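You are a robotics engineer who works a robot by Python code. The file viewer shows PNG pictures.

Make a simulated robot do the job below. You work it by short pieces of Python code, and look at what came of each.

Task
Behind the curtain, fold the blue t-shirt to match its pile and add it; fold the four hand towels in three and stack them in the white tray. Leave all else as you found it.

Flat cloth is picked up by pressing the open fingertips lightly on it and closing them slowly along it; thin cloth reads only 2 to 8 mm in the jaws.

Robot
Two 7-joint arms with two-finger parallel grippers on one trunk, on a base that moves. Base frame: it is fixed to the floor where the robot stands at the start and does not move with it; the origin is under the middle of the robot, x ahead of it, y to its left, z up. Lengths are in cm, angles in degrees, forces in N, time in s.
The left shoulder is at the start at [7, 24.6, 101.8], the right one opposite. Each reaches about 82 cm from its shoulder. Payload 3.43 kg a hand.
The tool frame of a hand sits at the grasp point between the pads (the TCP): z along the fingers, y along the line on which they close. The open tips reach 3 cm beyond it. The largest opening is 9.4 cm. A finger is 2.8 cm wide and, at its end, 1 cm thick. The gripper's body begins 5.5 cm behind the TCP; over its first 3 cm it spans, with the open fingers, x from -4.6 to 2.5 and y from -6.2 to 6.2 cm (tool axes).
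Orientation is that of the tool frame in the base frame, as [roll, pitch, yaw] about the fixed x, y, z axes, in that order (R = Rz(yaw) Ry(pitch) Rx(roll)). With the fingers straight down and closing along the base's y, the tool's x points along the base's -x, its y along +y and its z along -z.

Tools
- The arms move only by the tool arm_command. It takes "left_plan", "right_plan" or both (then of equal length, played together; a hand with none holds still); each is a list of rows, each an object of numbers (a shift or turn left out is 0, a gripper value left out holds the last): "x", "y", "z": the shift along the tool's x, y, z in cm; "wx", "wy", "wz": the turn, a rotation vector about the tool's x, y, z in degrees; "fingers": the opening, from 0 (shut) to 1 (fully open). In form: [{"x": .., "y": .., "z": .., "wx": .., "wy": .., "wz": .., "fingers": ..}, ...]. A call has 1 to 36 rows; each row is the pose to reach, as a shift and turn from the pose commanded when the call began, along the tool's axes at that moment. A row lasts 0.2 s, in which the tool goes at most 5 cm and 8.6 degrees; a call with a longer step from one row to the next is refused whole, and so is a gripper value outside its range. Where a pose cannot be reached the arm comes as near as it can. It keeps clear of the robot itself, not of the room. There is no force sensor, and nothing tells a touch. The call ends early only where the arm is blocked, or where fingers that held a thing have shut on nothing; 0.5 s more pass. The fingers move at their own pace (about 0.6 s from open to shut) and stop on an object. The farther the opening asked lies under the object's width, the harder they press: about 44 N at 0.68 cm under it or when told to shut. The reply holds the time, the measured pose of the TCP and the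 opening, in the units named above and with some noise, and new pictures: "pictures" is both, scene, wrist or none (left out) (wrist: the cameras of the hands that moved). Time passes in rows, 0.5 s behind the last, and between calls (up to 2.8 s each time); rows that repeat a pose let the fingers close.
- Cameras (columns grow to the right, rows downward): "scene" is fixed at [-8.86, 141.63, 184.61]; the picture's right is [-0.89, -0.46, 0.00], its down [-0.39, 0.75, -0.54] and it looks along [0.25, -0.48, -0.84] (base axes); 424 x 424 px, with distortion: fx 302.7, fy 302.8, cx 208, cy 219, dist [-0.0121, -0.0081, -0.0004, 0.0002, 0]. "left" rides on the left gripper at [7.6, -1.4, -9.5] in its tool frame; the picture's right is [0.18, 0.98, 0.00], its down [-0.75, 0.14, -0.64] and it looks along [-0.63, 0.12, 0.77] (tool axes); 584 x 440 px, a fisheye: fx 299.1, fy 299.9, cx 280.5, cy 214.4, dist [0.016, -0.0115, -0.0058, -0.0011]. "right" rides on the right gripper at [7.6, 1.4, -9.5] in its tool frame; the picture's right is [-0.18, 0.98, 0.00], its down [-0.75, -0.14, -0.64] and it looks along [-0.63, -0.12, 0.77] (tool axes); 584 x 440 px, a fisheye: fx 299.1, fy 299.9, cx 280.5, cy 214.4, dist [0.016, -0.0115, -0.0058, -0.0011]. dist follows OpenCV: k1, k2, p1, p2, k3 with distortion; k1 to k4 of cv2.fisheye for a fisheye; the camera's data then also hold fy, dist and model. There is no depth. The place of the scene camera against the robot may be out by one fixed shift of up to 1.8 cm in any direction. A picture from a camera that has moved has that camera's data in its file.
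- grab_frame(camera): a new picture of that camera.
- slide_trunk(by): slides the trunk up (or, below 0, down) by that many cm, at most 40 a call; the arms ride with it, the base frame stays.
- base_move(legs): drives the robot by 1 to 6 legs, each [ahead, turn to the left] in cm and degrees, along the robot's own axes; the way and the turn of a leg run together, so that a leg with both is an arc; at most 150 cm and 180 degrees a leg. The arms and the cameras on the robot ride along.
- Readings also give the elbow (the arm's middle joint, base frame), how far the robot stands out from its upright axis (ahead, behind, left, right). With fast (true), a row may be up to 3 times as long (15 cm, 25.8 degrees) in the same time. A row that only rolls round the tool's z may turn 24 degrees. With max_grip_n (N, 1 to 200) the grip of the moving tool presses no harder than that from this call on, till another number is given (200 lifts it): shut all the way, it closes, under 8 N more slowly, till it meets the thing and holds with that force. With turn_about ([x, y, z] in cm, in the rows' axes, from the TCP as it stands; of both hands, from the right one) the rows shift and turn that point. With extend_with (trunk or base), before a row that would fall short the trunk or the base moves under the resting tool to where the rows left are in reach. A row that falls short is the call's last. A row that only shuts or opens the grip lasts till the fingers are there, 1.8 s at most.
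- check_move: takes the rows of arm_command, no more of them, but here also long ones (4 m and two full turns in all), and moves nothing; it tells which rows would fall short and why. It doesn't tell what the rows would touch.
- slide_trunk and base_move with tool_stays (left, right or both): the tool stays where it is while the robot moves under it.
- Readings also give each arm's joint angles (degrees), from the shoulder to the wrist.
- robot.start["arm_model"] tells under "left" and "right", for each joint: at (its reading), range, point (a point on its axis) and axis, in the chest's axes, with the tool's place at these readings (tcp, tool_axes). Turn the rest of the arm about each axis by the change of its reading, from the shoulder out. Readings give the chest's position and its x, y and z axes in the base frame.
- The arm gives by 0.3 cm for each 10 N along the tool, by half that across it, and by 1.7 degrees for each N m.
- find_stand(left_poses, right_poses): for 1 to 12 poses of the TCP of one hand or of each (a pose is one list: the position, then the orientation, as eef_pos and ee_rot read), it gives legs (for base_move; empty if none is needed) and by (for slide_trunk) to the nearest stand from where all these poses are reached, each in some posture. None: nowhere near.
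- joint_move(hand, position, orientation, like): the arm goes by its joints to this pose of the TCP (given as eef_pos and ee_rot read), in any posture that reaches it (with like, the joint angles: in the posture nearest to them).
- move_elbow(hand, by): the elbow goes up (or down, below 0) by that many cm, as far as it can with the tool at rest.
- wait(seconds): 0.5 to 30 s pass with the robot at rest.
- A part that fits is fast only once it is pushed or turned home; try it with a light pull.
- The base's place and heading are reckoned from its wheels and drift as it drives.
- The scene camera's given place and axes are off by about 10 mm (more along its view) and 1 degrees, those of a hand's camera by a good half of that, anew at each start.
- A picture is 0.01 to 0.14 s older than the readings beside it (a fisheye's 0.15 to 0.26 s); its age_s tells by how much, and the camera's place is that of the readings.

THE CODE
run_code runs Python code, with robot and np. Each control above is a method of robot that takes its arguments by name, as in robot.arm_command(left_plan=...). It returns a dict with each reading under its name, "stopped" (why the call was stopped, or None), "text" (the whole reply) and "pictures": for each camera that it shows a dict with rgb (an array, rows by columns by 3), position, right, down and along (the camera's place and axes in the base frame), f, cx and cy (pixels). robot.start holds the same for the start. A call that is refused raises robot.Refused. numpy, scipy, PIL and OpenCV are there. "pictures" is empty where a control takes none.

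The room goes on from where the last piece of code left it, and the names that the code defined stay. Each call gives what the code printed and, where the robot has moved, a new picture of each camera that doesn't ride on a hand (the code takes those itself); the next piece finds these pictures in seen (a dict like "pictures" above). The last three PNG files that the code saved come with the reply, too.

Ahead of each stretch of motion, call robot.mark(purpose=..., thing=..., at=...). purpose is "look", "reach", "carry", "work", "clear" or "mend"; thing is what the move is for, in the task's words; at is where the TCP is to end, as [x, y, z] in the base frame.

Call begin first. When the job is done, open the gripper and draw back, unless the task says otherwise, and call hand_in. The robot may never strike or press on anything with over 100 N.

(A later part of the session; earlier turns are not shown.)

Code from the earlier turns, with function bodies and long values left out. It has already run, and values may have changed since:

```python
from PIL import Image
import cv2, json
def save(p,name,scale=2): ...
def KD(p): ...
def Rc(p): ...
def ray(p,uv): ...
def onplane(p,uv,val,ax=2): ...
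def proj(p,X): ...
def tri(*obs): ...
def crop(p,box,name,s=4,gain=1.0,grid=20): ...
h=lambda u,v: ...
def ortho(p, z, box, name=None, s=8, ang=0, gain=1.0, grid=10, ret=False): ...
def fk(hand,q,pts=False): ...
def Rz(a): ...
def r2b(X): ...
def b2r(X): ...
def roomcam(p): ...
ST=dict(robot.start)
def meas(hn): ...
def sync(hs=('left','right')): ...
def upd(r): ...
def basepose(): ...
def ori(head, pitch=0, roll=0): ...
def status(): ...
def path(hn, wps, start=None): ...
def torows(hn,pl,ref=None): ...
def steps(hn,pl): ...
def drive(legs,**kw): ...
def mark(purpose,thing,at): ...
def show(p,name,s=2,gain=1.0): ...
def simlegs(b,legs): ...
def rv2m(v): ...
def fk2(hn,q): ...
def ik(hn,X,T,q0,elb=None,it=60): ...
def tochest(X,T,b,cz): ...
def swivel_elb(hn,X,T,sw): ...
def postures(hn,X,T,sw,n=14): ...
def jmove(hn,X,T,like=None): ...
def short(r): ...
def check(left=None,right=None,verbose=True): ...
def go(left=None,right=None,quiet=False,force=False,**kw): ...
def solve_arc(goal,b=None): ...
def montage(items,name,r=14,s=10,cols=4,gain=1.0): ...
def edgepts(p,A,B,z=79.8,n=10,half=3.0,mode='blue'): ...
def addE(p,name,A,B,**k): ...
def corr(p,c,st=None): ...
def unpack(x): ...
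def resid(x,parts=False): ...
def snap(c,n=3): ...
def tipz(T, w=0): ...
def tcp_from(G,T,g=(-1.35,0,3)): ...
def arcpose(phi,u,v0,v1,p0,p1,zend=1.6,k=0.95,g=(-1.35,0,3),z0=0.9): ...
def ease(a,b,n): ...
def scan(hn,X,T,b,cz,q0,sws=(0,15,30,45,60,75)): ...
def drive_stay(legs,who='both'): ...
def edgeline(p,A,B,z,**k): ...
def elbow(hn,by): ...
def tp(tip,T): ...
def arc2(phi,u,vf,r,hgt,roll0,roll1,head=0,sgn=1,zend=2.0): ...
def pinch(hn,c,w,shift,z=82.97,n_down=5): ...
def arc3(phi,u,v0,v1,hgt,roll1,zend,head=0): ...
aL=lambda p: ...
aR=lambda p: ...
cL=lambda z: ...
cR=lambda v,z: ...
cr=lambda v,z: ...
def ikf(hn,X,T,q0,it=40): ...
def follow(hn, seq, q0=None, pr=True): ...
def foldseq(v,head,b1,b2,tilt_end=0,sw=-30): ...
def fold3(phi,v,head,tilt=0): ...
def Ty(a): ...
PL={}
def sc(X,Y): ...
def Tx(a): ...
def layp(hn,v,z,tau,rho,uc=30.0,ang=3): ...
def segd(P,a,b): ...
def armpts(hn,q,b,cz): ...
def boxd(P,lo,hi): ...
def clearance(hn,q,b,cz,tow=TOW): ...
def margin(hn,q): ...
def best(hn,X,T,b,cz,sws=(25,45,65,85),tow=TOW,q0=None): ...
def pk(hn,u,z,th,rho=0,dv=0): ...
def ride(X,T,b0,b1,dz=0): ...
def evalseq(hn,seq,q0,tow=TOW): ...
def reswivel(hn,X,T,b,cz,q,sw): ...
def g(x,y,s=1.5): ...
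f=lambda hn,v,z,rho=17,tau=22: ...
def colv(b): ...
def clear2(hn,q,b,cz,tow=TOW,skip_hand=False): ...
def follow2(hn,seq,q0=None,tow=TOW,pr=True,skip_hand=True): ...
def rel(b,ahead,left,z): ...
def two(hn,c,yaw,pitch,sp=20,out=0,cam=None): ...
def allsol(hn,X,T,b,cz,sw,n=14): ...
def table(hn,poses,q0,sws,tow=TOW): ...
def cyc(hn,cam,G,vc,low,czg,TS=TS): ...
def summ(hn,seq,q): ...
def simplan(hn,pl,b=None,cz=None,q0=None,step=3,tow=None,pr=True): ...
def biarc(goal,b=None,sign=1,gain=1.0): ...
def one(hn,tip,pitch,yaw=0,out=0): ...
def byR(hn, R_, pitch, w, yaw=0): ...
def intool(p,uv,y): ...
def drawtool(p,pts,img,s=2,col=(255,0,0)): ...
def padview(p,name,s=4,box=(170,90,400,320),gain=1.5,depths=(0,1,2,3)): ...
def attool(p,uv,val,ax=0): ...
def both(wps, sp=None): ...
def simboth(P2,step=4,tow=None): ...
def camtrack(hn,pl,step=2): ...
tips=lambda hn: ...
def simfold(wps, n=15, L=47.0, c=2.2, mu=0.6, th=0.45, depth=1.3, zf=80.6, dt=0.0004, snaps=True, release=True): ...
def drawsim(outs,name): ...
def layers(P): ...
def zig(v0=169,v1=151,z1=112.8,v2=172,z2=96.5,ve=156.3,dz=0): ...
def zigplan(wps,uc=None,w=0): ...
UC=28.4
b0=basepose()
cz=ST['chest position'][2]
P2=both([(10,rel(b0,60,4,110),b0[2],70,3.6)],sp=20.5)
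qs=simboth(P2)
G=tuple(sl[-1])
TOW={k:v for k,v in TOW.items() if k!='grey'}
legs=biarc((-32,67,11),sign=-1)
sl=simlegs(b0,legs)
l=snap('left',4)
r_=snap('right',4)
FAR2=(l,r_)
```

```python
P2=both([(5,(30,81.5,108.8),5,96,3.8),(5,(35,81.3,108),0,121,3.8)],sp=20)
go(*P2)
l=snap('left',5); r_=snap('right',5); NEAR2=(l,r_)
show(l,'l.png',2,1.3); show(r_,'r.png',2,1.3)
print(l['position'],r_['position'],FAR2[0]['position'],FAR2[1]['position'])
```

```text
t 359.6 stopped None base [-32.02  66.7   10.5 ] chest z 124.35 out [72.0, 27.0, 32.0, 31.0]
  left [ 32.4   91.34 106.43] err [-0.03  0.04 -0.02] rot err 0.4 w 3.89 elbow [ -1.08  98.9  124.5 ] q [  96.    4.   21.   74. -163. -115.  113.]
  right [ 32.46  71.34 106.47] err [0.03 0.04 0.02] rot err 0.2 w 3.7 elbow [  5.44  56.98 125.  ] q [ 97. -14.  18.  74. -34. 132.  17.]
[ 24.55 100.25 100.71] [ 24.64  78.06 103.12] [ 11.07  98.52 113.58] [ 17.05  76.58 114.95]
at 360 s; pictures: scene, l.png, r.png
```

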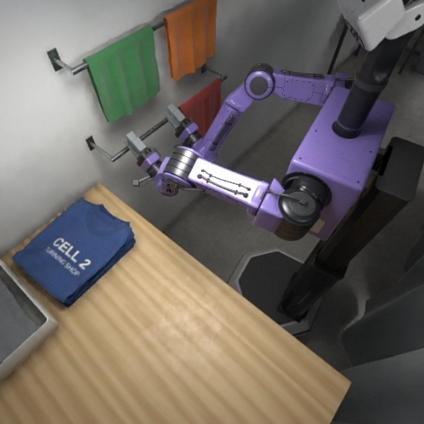

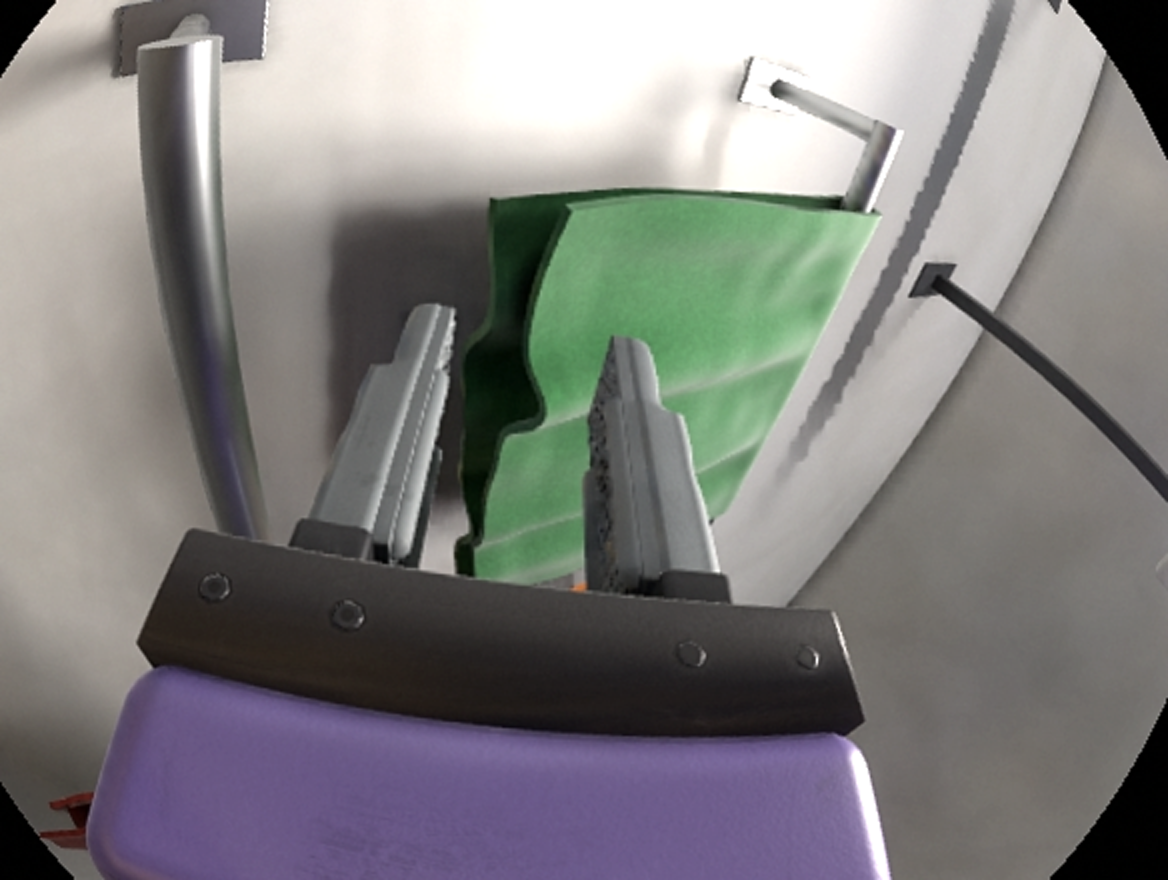

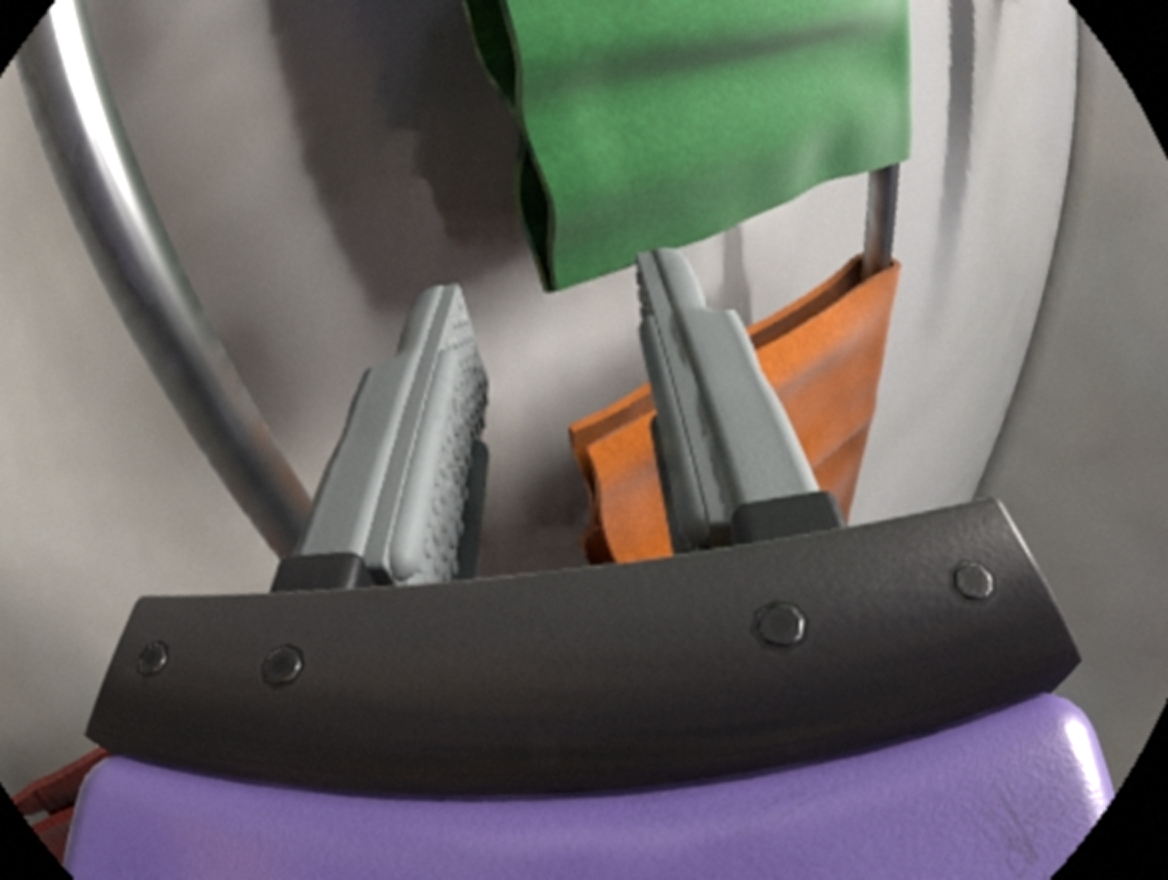

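```python
print('front L',tri((l,h(568,208)),(FAR2[0],g(507,192))))
print('back L',tri((l,h(490,199)),(FAR2[0],g(491,189))))
print('front R',tri((r_,h(555,290)),(FAR2[1],g(529,221))))
print('low rail end',tri((l,h(180,43)),(FAR2[0],g(345,62))))
# height of the front edge along the level view
for u in(40.3,41.3): print(onplane(FAR2[1],[g(507,20),g(508,70),g(515,105),g(520,150),g(523,190),g(529,220)],u,0).round(1).tolist())
ortho(l,111.8,(34,50,64,98),'ol.png',s=28,gain=2.2,grid=2); ortho(r_,111.3,(34,50,64,82),'or.png',s=36,gain=2.0,grid=1)
```

```text
front L (array([ 40.03,  93.53, 111.82]), array([0.17, 0.17]))
back L (array([ 42.97,  92.78, 110.47]), array([0.13, 0.13]))
front R (array([ 41.58,  68.42, 111.36]), array([0.15, 0.15]))
low rail end (array([ 37.1 ,  99.  , 100.21]), array([0.18, 0.18]))
[[40.3, 79.4, 111.0], [40.3, 76.8, 110.9], [40.3, 75.0, 111.1], [40.3, 72.6, 111.2], [40.3, 70.4, 111.2], [40.3, 68.8, 111.5]]
[[41.3, 79.5, 110.9], [41.3, 76.8, 110.7], [41.3, 74.9, 110.9], [41.3, 72.4, 111.0], [41.3, 70.2, 111.1], [41.3, 68.4, 111.3]]
at 360 s; pictures: ol.png, or.png
```

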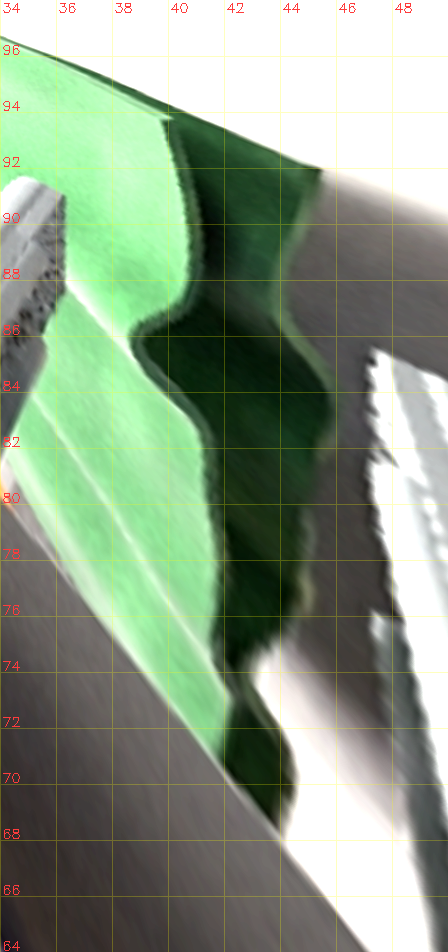

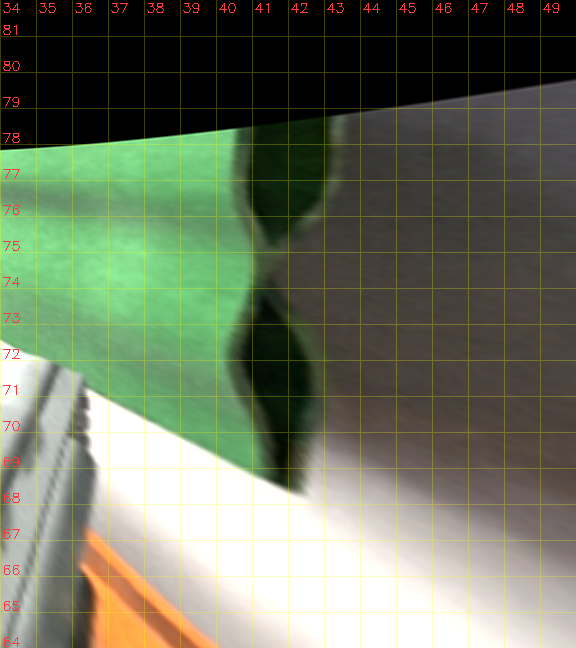

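```python
PL['left']=path('left',[(3,*byR('left',(39.6,91.1,110.6),121,4.4),4.4),(3,*byR('left',(42.4,91.1,111.25),122,4.4),4.4),(3,*byR('left',(42.6,91.1,112.8),122,4.4),4.4),(1,None,None,4.4)])
print(check(PL['left']))
go(PL['left'],None)
l=snap('left',5); padview(l,'c.png',gain=1.8)
```

```text
left 10 rows, max step 2.4 cm 0.3 deg
every row is in reach
True
t 361.9 stopped None base [-32.02  66.7   10.5 ] chest z 124.48 out [78.0, 27.0, 31.0, 31.0]
  left [ 38.86  91.1  113.02] err [-0.03  0.   -0.06] rot err 0.3 w 4.49 elbow [ -0.53  92.66 127.2 ] q [ 101.  -10.    5.   63. -151. -100.  118.]
  right [ 32.48  71.33 106.45] err [ 0.05  0.03 -0.  ] rot err 0.1 w 3.7 elbow [  5.44  56.98 125.1 ] q [ 97. -14.  18.  74. -34. 131.  18.]
at 362 s; pictures: scene, c.png
```

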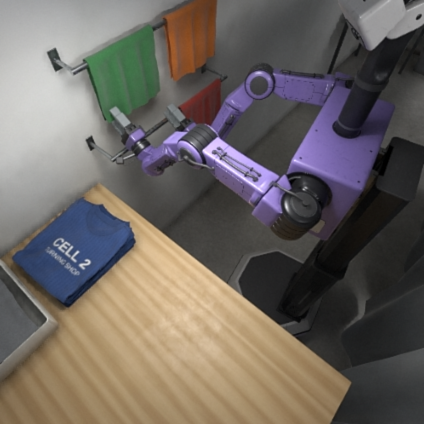

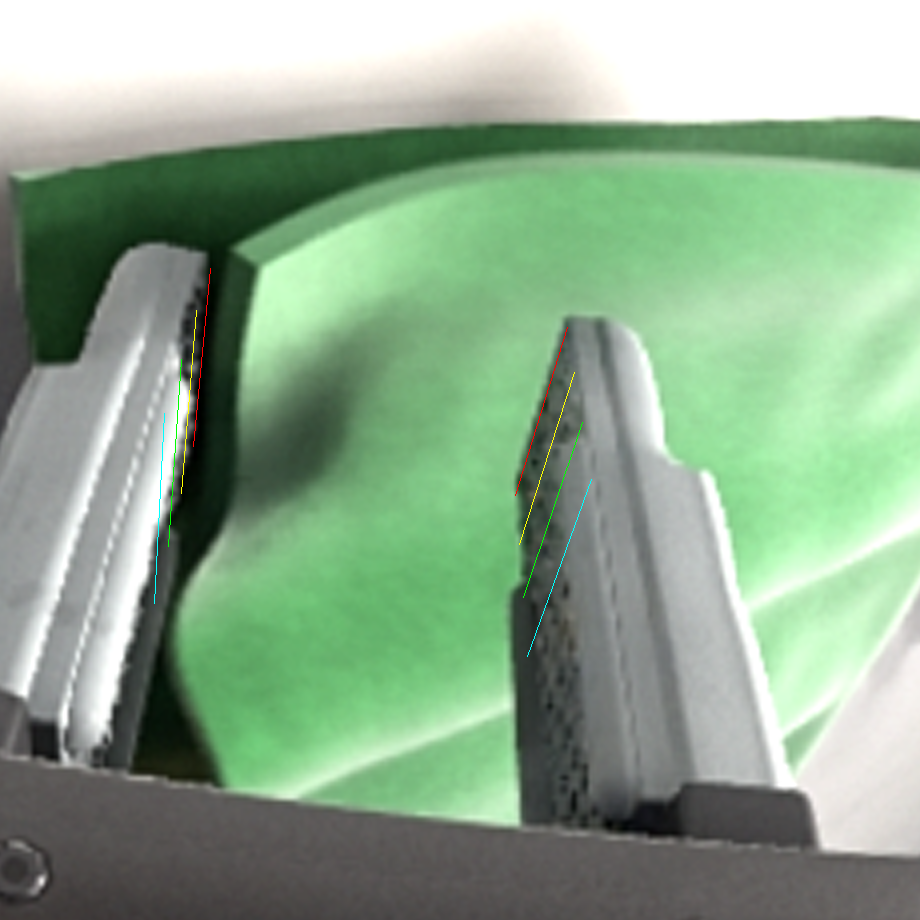

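```python
PL['left']=path('left',[(6,*byR('left',(42.45,91.1,113.25),122,0.3),0),(2,None,None,0),(5,*one('left',(33.5,92,114.4),120),0)])
go(PL['left'],None)
l=snap('left',3); r_=snap('right',5)
show(l,'l.png',1.5,1.3); show(r_,'r.png',2,1.3); ortho(r_,111.4,(34,50,64,82),'or.png',s=36,gain=2.0,grid=1)
```

```text
t 366.0 stopped None base [-32.02  66.7   10.5 ] chest z 124.31 out [70.0, 27.0, 31.0, 31.0]
  left [ 30.9   92.02 112.88] err [-0.    0.02 -0.02] rot err 0.2 w 0.3 elbow [ -1.68  94.04 132.7 ] q [ 113.   -6.    8.   89. -144. -119.  127.]
  right [ 32.5   71.35 106.46] err [0.07 0.05 0.01] rot err 0.1 w 3.7 elbow [  5.46  56.88 125.1 ] q [ 97. -14.  18.  74. -34. 131.  17.]
at 366 s; pictures: scene, l.png, r.png, or.png
```

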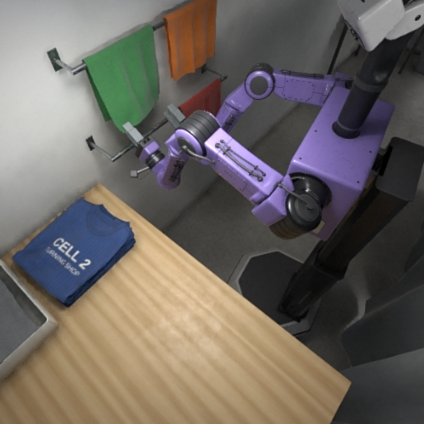

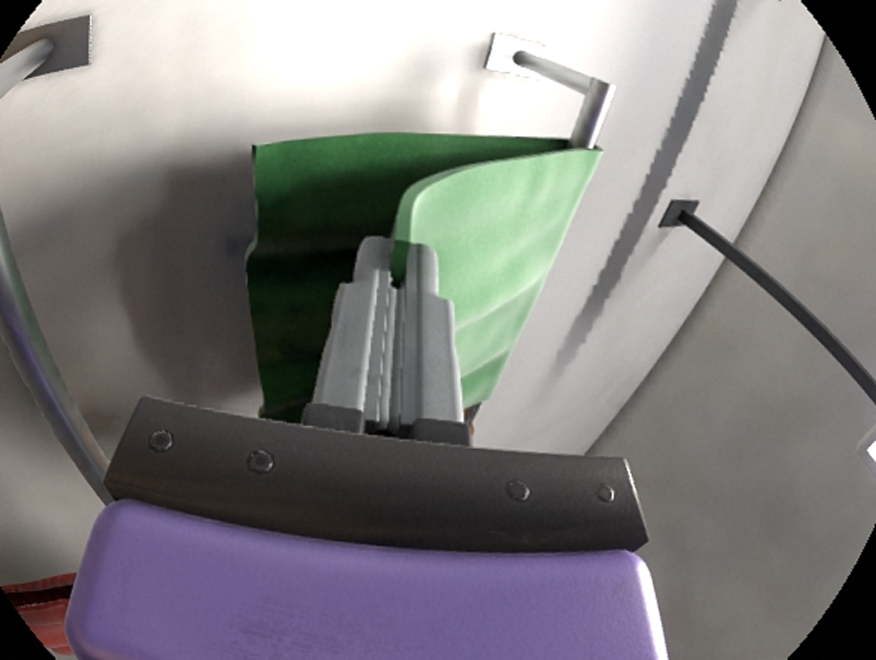

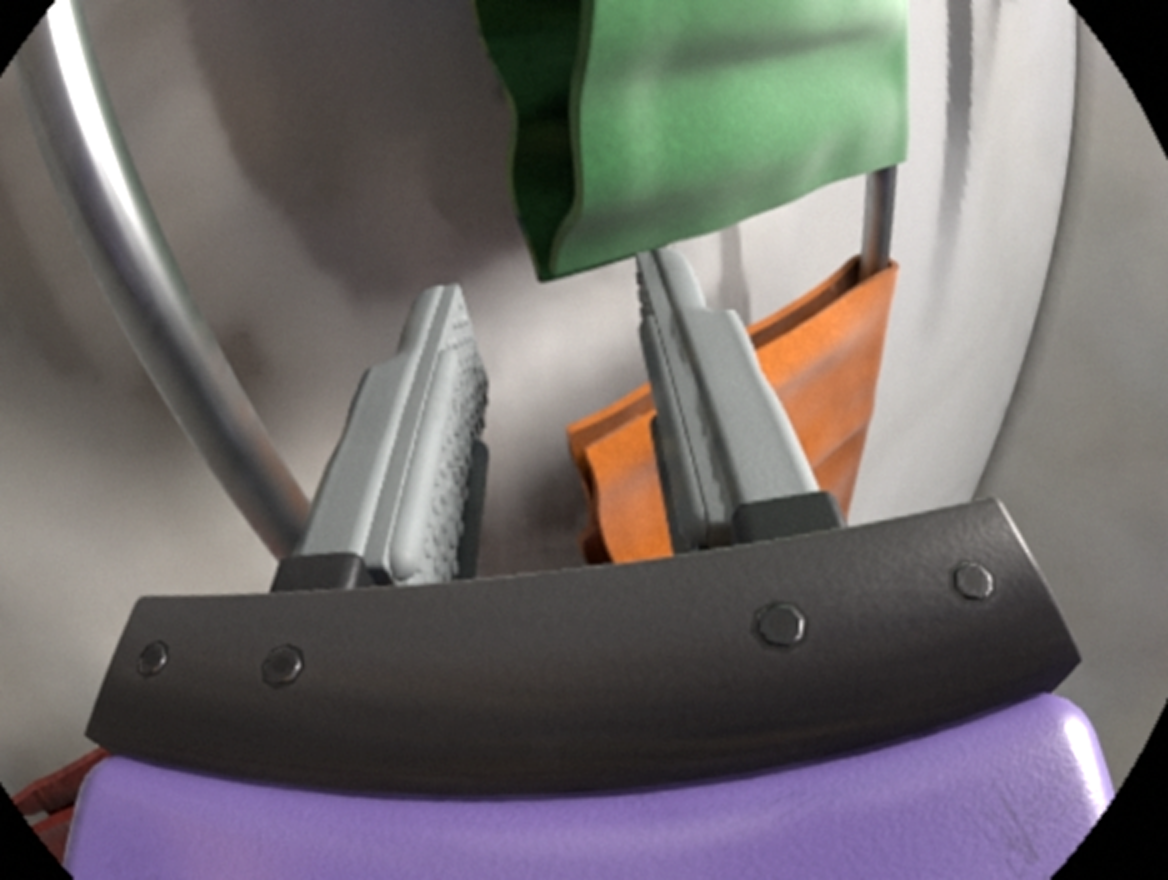

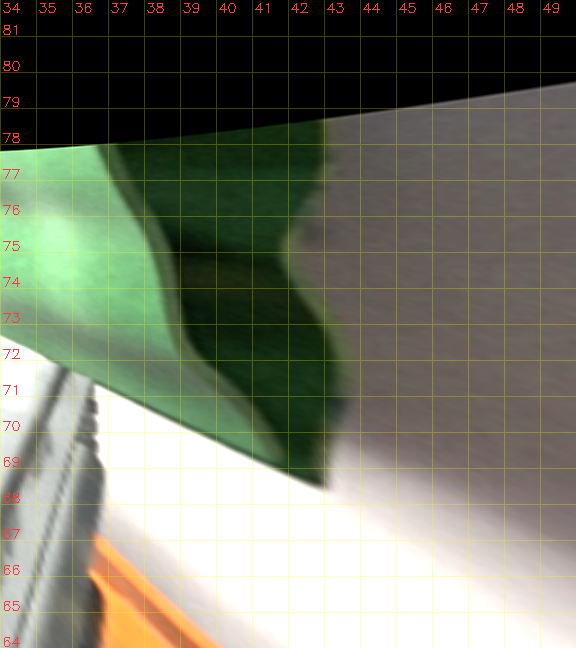

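```python
PL['right']=path('right',[(3,*byR('right',(39,71.8,110.0),121,4.4,6),4.4),(3,*byR('right',(42.1,71.8,110.6),121,4.4,10),4.4),(2,*byR('right',(42.25,71.8,111.6),121,4.4,10),4.4),(2,*byR('right',(43.0,71.8,111.9),121,4.4,10),4.4),(2,*byR('right',(43.0,71.8,112.5),121,4.4,10),4.4)])
go(None,PL['right'])
r_=snap('right',5); padview(r_,'c.png',gain=1.6,box=(170,40,400,300))
```

```text
t 370.7 stopped None base [-32.02  66.7   10.5 ] chest z 124.31 out [75.0, 27.0, 31.0, 31.0]
  left [ 30.89  92.02 112.88] err [-0.01  0.02 -0.02] rot err 0.1 w 0.3 elbow [ -1.68  94.04 132.8 ] q [ 113.   -6.    8.   89. -144. -119.  126.]
  right [ 39.37  71.2  112.84] err [ 0.02  0.04 -0.  ] rot err 0.1 w 4.39 elbow [  6.98  52.62 127.8 ] q [102.  -5.  22.  70. -37. 108.  33.]
at 371 s; pictures: scene, c.png
```

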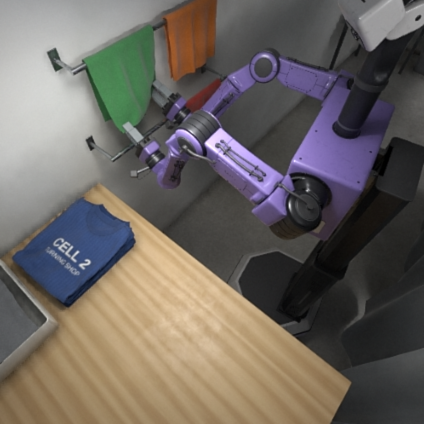

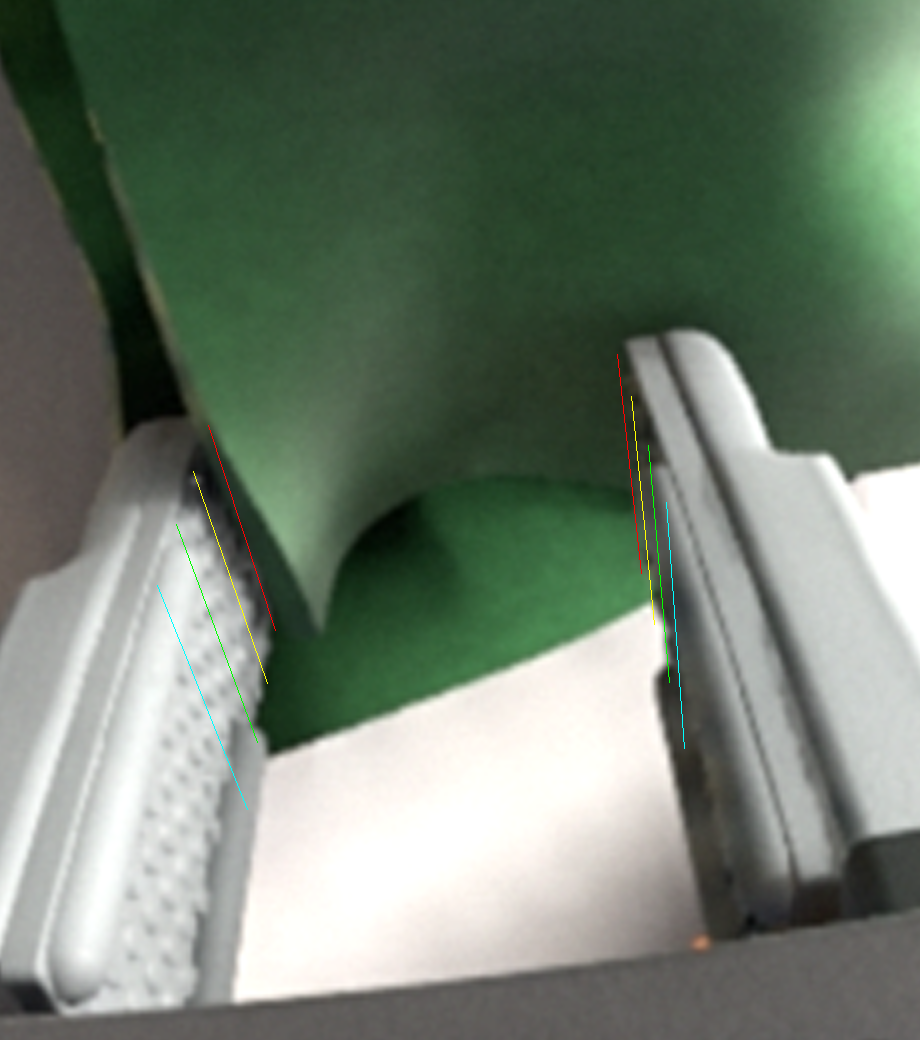

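```python
show(r_,'r.png',2,1.6); s=snap('scene',8); crop(s,(115,60,195,140),'c.png',s=10,gain=1.5)
pts=[(170+x/4,40+y/4) for x,y in((60,0),(100,130),(150,290),(205,420),(260,530),(318,635))]
X,T=r_['tool']
for z in(111.5,112,112.5,113):
    A=onplane(r_,pts,z); print(z); print(np.c_[A,(A-X)@T].round(1))
```

```text
111.5
[[ 38.6  77.4 111.5   6.3  -1.3  -0.4]
 [ 38.7  76.5 111.5   5.3  -1.3  -0.5]
 [ 38.9  75.3 111.5   4.1  -1.3  -0.5]
 [ 38.7  74.3 111.5   3.2  -1.1  -0.8]
 [ 38.3  73.5 111.5   2.5  -0.8  -1.3]
 [ 37.8  72.8 111.5   1.9  -0.5  -1.8]]
112
[[ 40.6  77.7 112.    6.2  -1.9   1.6]
 [ 40.8  76.5 112.    5.   -1.9   1.5]
 [ 41.   75.  112.    3.5  -1.9   1.5]
 [ 40.7  73.8 112.    2.3  -1.6   1.1]
 [ 40.2  72.8 112.    1.4  -1.3   0.5]
 [ 39.6  71.9 112.    0.7  -0.9  -0.1]]
112.5
[[ 42.7  77.9 112.5   6.1  -2.6   3.6]
 [ 42.8  76.5 112.5   4.7  -2.5   3.6]
 [ 43.1  74.7 112.5   2.8  -2.5   3.5]
 [ 42.8  73.2 112.5   1.4  -2.2   3. ]
 [ 42.2  72.  112.5   0.4  -1.8   2.4]
 [ 41.5  71.  112.5  -0.6  -1.3   1.6]]
113
[[ 44.7  78.2 113.    6.   -3.2   5.6]
 [ 44.9  76.6 113.    4.3  -3.1   5.6]
 [ 45.2  74.5 113.    2.2  -3.1   5.5]
 [ 44.9  72.7 113.    0.5  -2.8   5. ]
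 [ 44.2  71.3 113.   -0.7  -2.3   4.2]
 [ 43.3  70.1 113.   -1.8  -1.8   3.2]]
at 371 s; pictures: r.png, c.png
```

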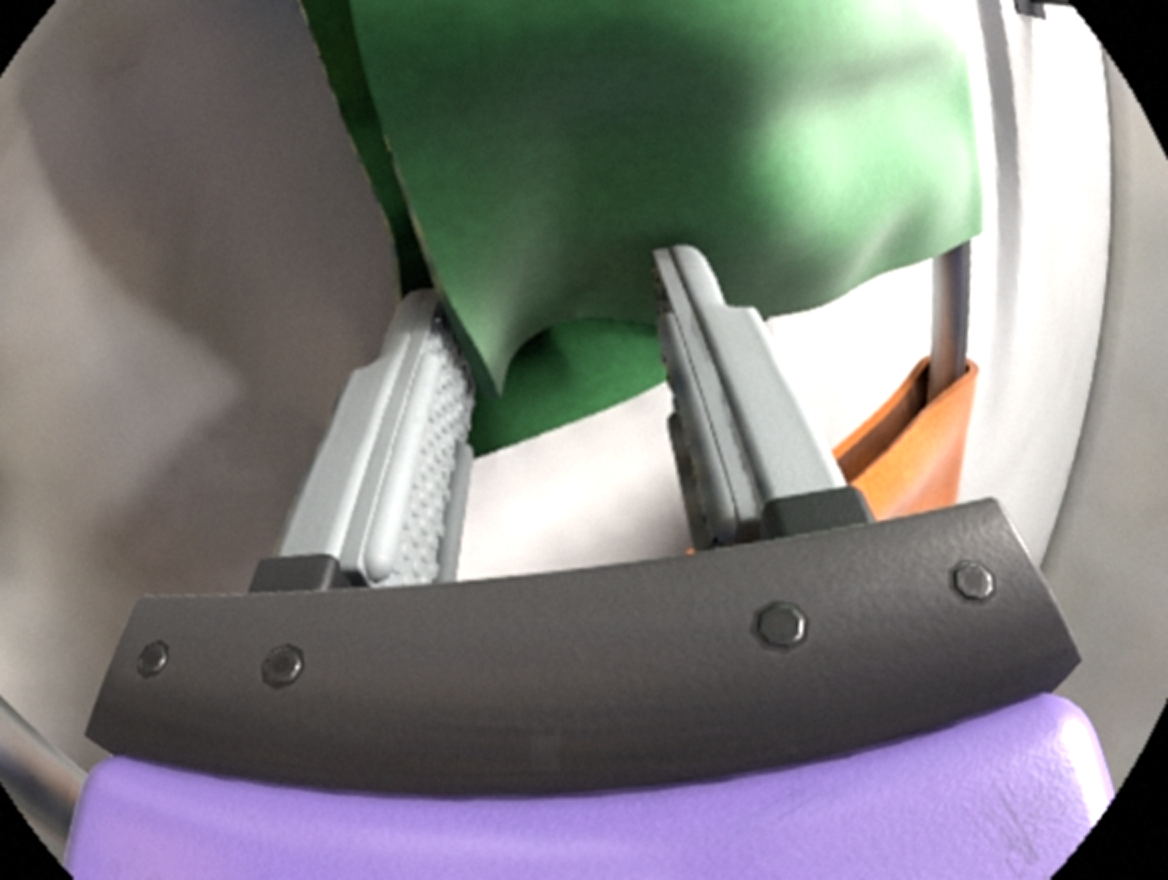

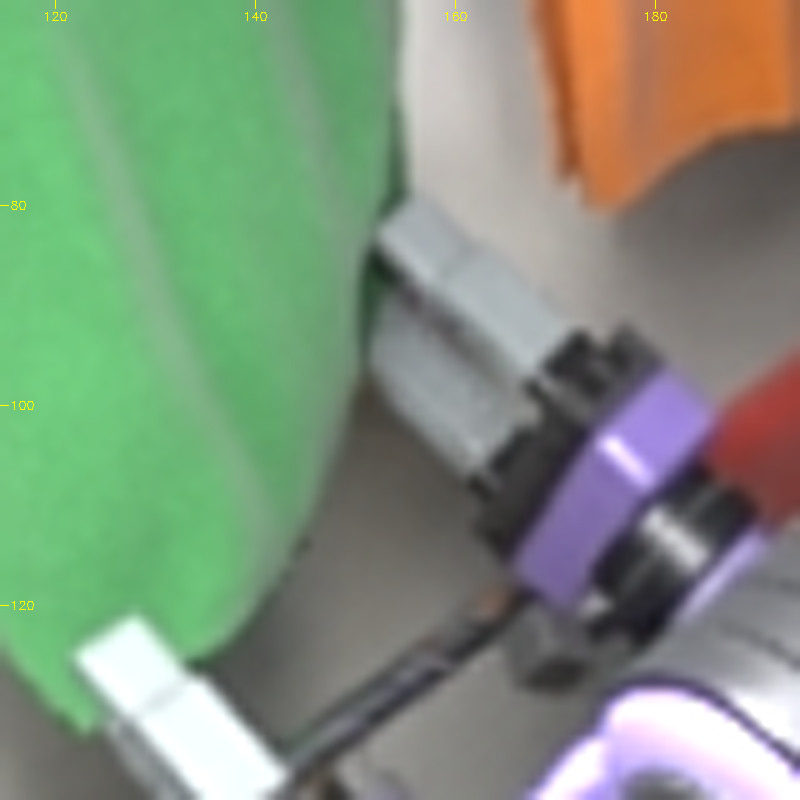

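```python
box=(135,70,170,115); sc_=20
a=cv2.resize(np.clip(s['rgb'][box[1]:box[3],box[0]:box[2]]*1.6,0,255).astype(np.uint8),None,fx=sc_,fy=sc_,interpolation=cv2.INTER_CUBIC)
def pp(X): uv=proj(s,X); return [tuple(((p-box[:2]+.5)*sc_).astype(int)) for p in uv]
for z,col in((111.5,(255,0,0)),(112,(255,255,0)),(112.5,(0,0,255)),(113,(255,0,255))):
    q=pp(onplane(r_,pts,z))
    for p0,p1 in zip(q[:-1],q[1:]): cv2.line(a,p0,p1,col,1)
    cv2.circle(a,q[-1],4,col,1)
for y in(-2.2,2.2):
    q=pp(X+np.array([[-1.4,y,3],[1.4,y,3],[1.4,y,0],[-1.4,y,0],[-1.4,y,3]])@T.T)
    for p0,p1 in zip(q[:-1],q[1:]): cv2.line(a,p0,p1,(0,255,255),1)
Image.fromarray(a).save('c.png')
```

```text
at 371 s; pictures: c.png
```

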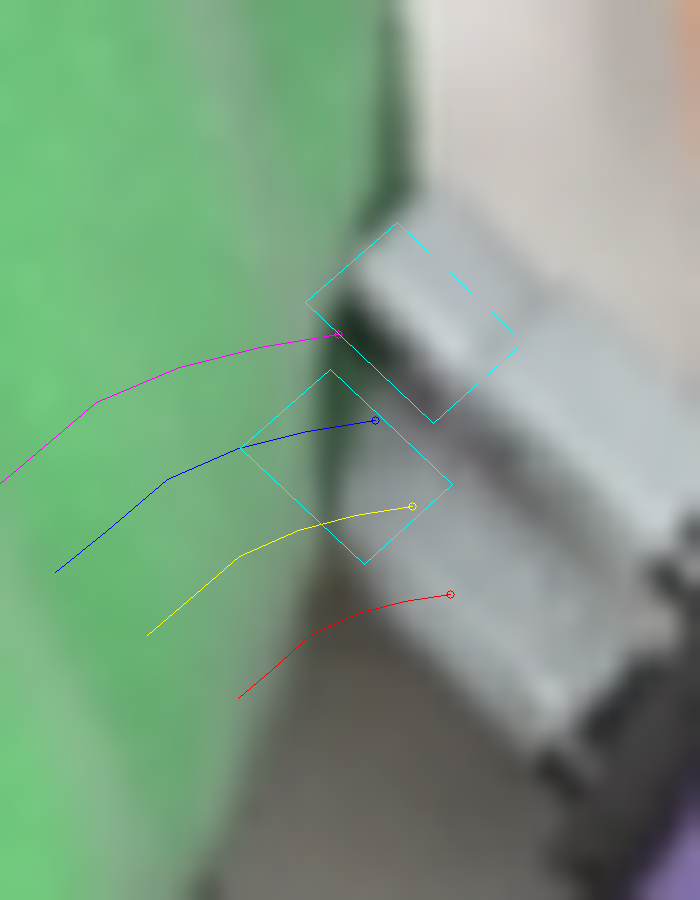

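```python
PL['right']=path('right',[(2,*byR('right',(43.2,72.0,111.75),121,4.6,10),4.6),(3,*byR('right',(44.3,72.3,111.8),121,5,10),5)])
go(None,PL['right'])
r_=snap('right',5); padview(r_,'c.png',gain=1.6,box=(170,40,400,300))
```

```text
t 372.2 stopped None base [-32.02  66.7   10.5 ] chest z 124.31 out [77.0, 27.0, 31.0, 31.0]
  left [ 30.89  92.02 112.88] err [-0.01  0.02 -0.02] rot err 0.1 w 0.3 elbow [ -1.68  94.04 132.8 ] q [ 113.   -6.    8.   89. -144. -119.  126.]
  right [ 40.54  71.65 112.41] err [0.05 0.02 0.01] rot err 0.2 w 4.98 elbow [  7.03  52.84 126.5 ] q [100.  -5.  23.  65. -36. 105.  34.]
at 372 s; pictures: scene, c.png
```

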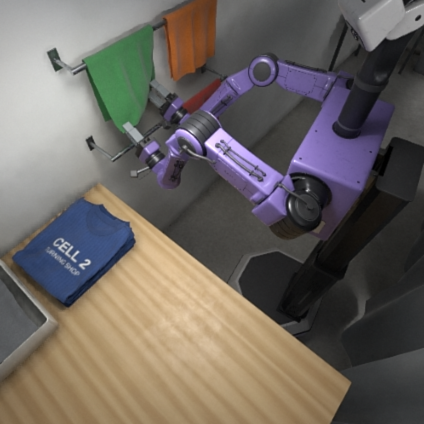

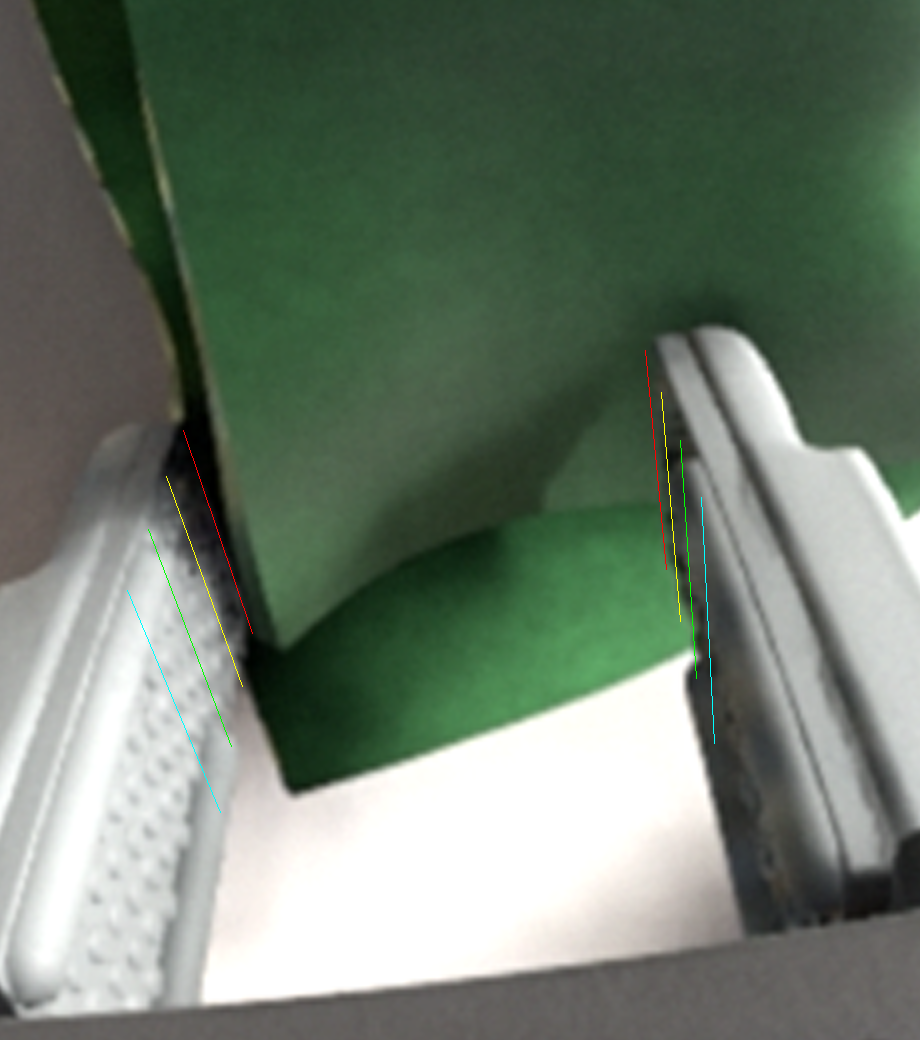

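```python
PL['left']=path('left',[(4,*one('left',(37.5,91.0,113.8),120),0)])
PL['right']=path('right',[(4,*byR('right',(44.1,72.4,111.85),121,6,6),6)])
go(PL['left'],PL['right'])
r_=snap('right',5); padview(r_,'c.png',gain=1.6,box=(170,40,400,300))
```

```text
t 373.6 stopped None base [-32.02  66.7   10.5 ] chest z 124.32 out [76.0, 27.0, 31.0, 31.0]
  left [ 34.92  91.01 112.3 ] err [ 0.02  0.01 -0.  ] rot err 0.1 w 0.3 elbow [ -0.97  92.35 130.2 ] q [ 108.  -10.    5.   77. -145. -109.  123.]
  right [ 40.02  72.02 112.86] err [ 0.01  0.05 -0.02] rot err 0.3 w 6.01 elbow [  6.78  53.49 126.7 ] q [100.  -6.  24.  66. -34. 107.  29.]
at 374 s; pictures: scene, c.png
```

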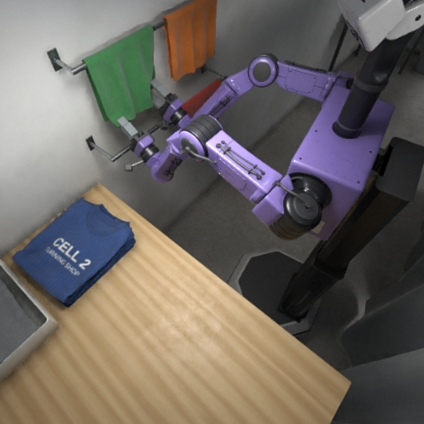

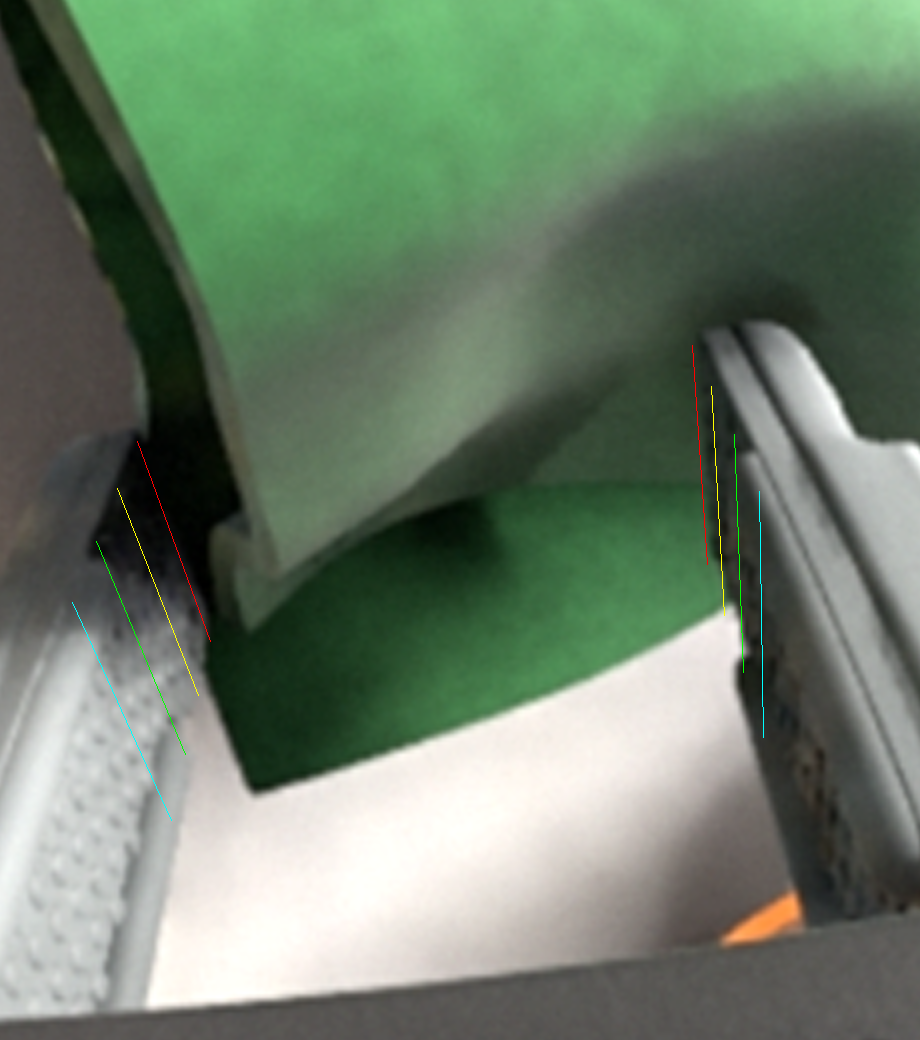

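```python
mark('mend','green hand towel: free its corner from the fingertip',[40,72,113])
PL['left']=path('left',[(5,*one('left',(36.5,91.6,113.8),120),0)])
PL['right']=path('right',[(2,*byR('right',(44.4,72.8,111.65),122,7.5,3),7.5),(3,*byR('right',(44.6,75.3,111.65),122,7.5,0),7.5)])
print(check(PL['left'],PL['right']))
go(PL['left'],PL['right'])
r_=snap('right',5); padview(r_,'c.png',gain=1.6,box=(150,40,420,340),s=3); show(r_,'r.png',1.5,1.5)
```

```text
left 5 rows, max step 0.2 cm 0.0 deg
right 5 rows, max step 1.2 cm 1.6 deg
every row is in reach
True
t 375.2 stopped None base [-32.02  66.7   10.5 ] chest z 124.32 out [78.0, 27.0, 31.0, 31.0]
  left [ 33.89  91.64 112.26] err [-0.02  0.04 -0.04] rot err 0.1 w 0.3 elbow [ -1.09  92.84 130.7 ] q [ 109.   -9.    6.   80. -145. -112.  124.]
  right [ 40.13  75.32 113.18] err [ 0.06  0.02 -0.06] rot err 0.2 w 7.49 elbow [  5.82  56.25 123.9 ] q [ 94. -12.  26.  53. -29. 106.  22.]
at 375 s; pictures: scene, c.png, r.png
```

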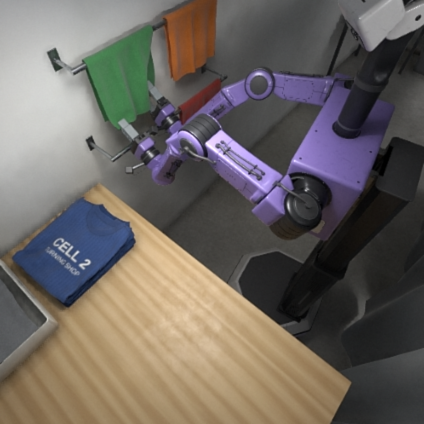

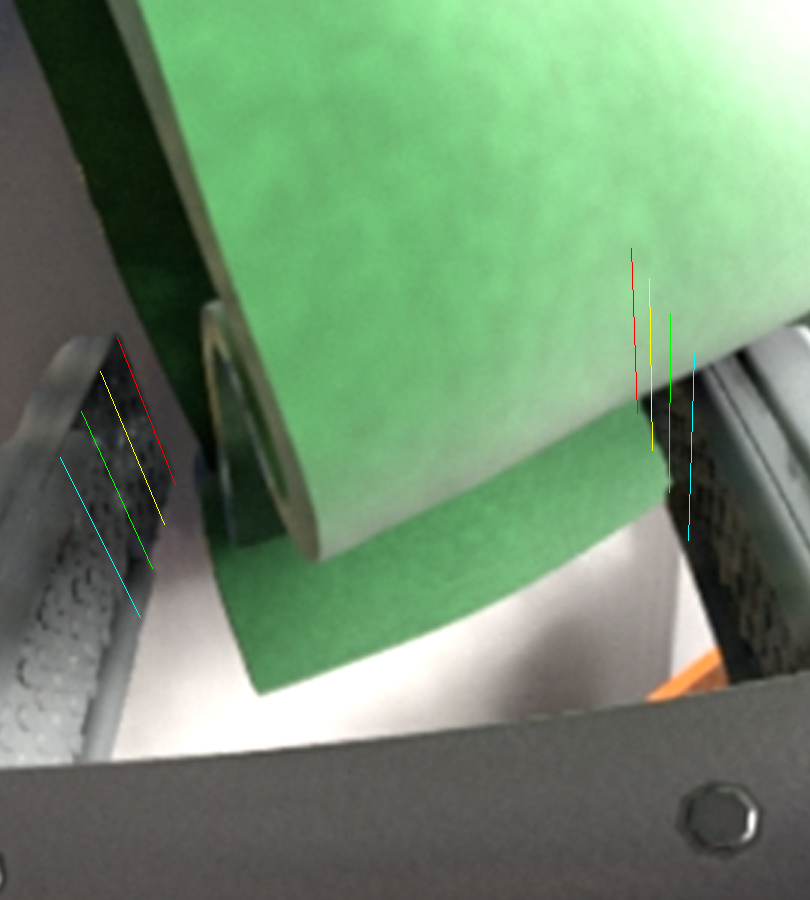

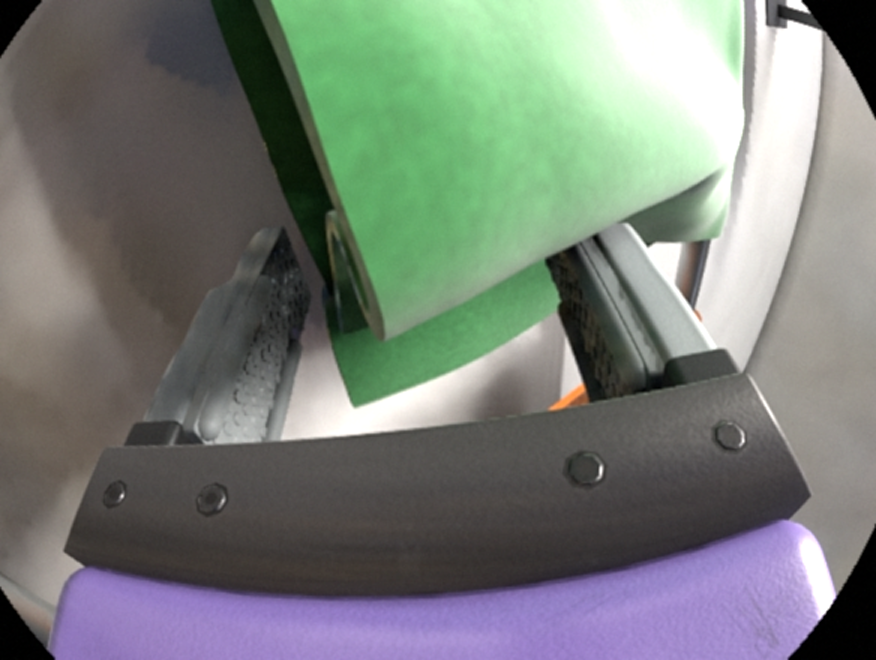

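```python
PL['left']=path('left',[(7,*one('left',(37,91.5,113.7),120),0)])
PL['right']=path('right',[(3,*byR('right',(43.2,72.0,110.5),122,7.5,0),7.5),(4,*byR('right',(38.8,71.8,109.3),122,6.5,0),6.5)])
go(PL['left'],PL['right'])
r_=snap('right',5); show(r_,'r.png',2,1.4); ortho(r_,111.3,(34,50,64,82),'or.png',s=36,gain=2.0,grid=1); print(r_['position'])
```

```text
t 378.1 stopped None base [-32.02  66.7   10.5 ] chest z 124.31 out [73.0, 27.0, 31.0, 31.0]
  left [ 34.44  91.52 112.18] err [ 0.04  0.02 -0.02] rot err 0.1 w 0.3 elbow [ -1.04  92.65 130.3 ] q [ 108.  -10.    5.   78. -145. -110.  124.]
  right [ 34.56  71.81 110.51] err [0.02 0.01 0.04] rot err 0.1 w 6.44 elbow [  5.62  56.2  127.4 ] q [102. -12.  20.  74. -32. 125.  19.]
[ 26.78  78.49 107.02]
at 378 s; pictures: scene, r.png, or.png
```

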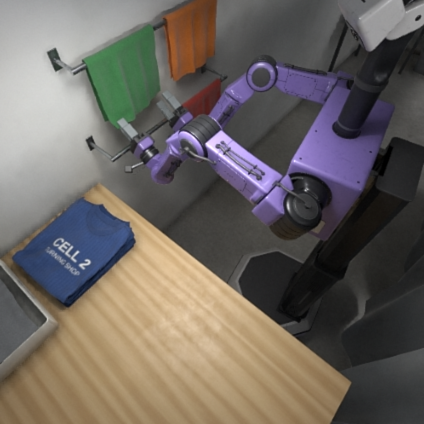

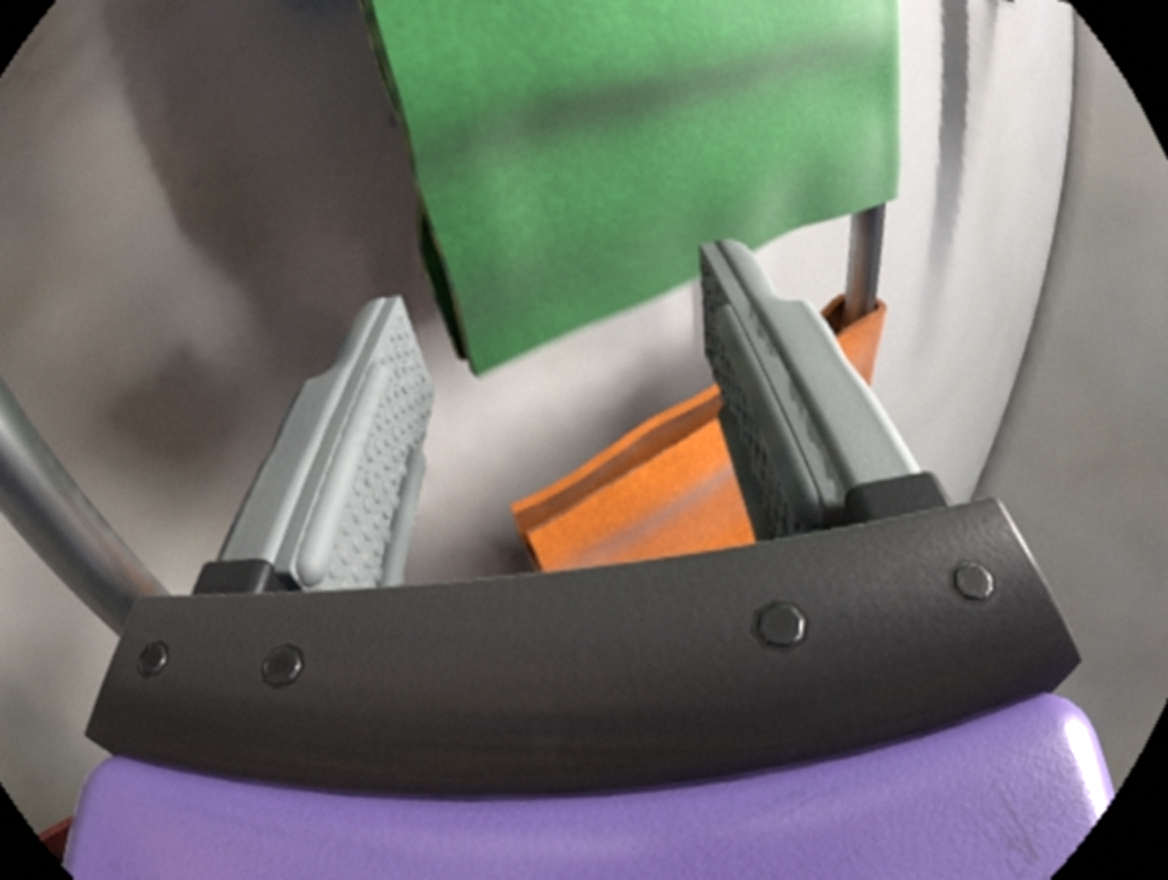

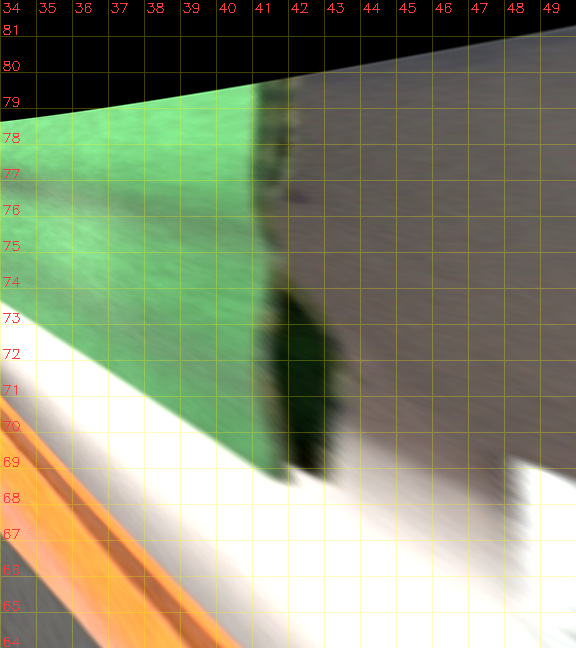

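```python
def railclear(X,T,w,rail=(37.2,100.1)):
    # clearance of the gripper's lower face to the lower rail
    best=99
    for x in(-4.6,0,2.5):
        for s_ in np.arange(0,20,.5):
            y=w/2+(1.0 if s_<2 else 2.3) if s_<7.5 else max(6.2,w/2+2.3)
            for sg in(-1,1):
                P=X+T@[x if s_>=7.5 else 0,sg*y,3-s_]; best=min(best,np.hypot(P[0]-rail[0],P[2]-rail[1])-1.1)
    return best
mark('reach','green hand towel: its bottom edge',[38.5,71.3,113])
PL['right']=path('right',[(3,*byR('right',(40.2,71.3,110.0),126,8),8),(2,*byR('right',(41.7,71.3,110.6),129,8),8),(2,*byR('right',(41.8,71.3,111.55),130,8),8),(3,*byR('right',(43.0,71.3,111.75),130,8),8)])
print([round(railclear(*p),1) for p in PL['right']]); print(check(None,PL['right']))
```

```text
[np.float64(3.1), np.float64(3.1), np.float64(2.9), np.float64(2.4), np.float64(1.9), np.float64(2.2), np.float64(2.4), np.float64(2.4), np.float64(2.1), np.float64(1.8)]
right 10 rows, max step 0.8 cm 1.5 deg
every row is in reach
True
at 378 s; pictures: scene
```

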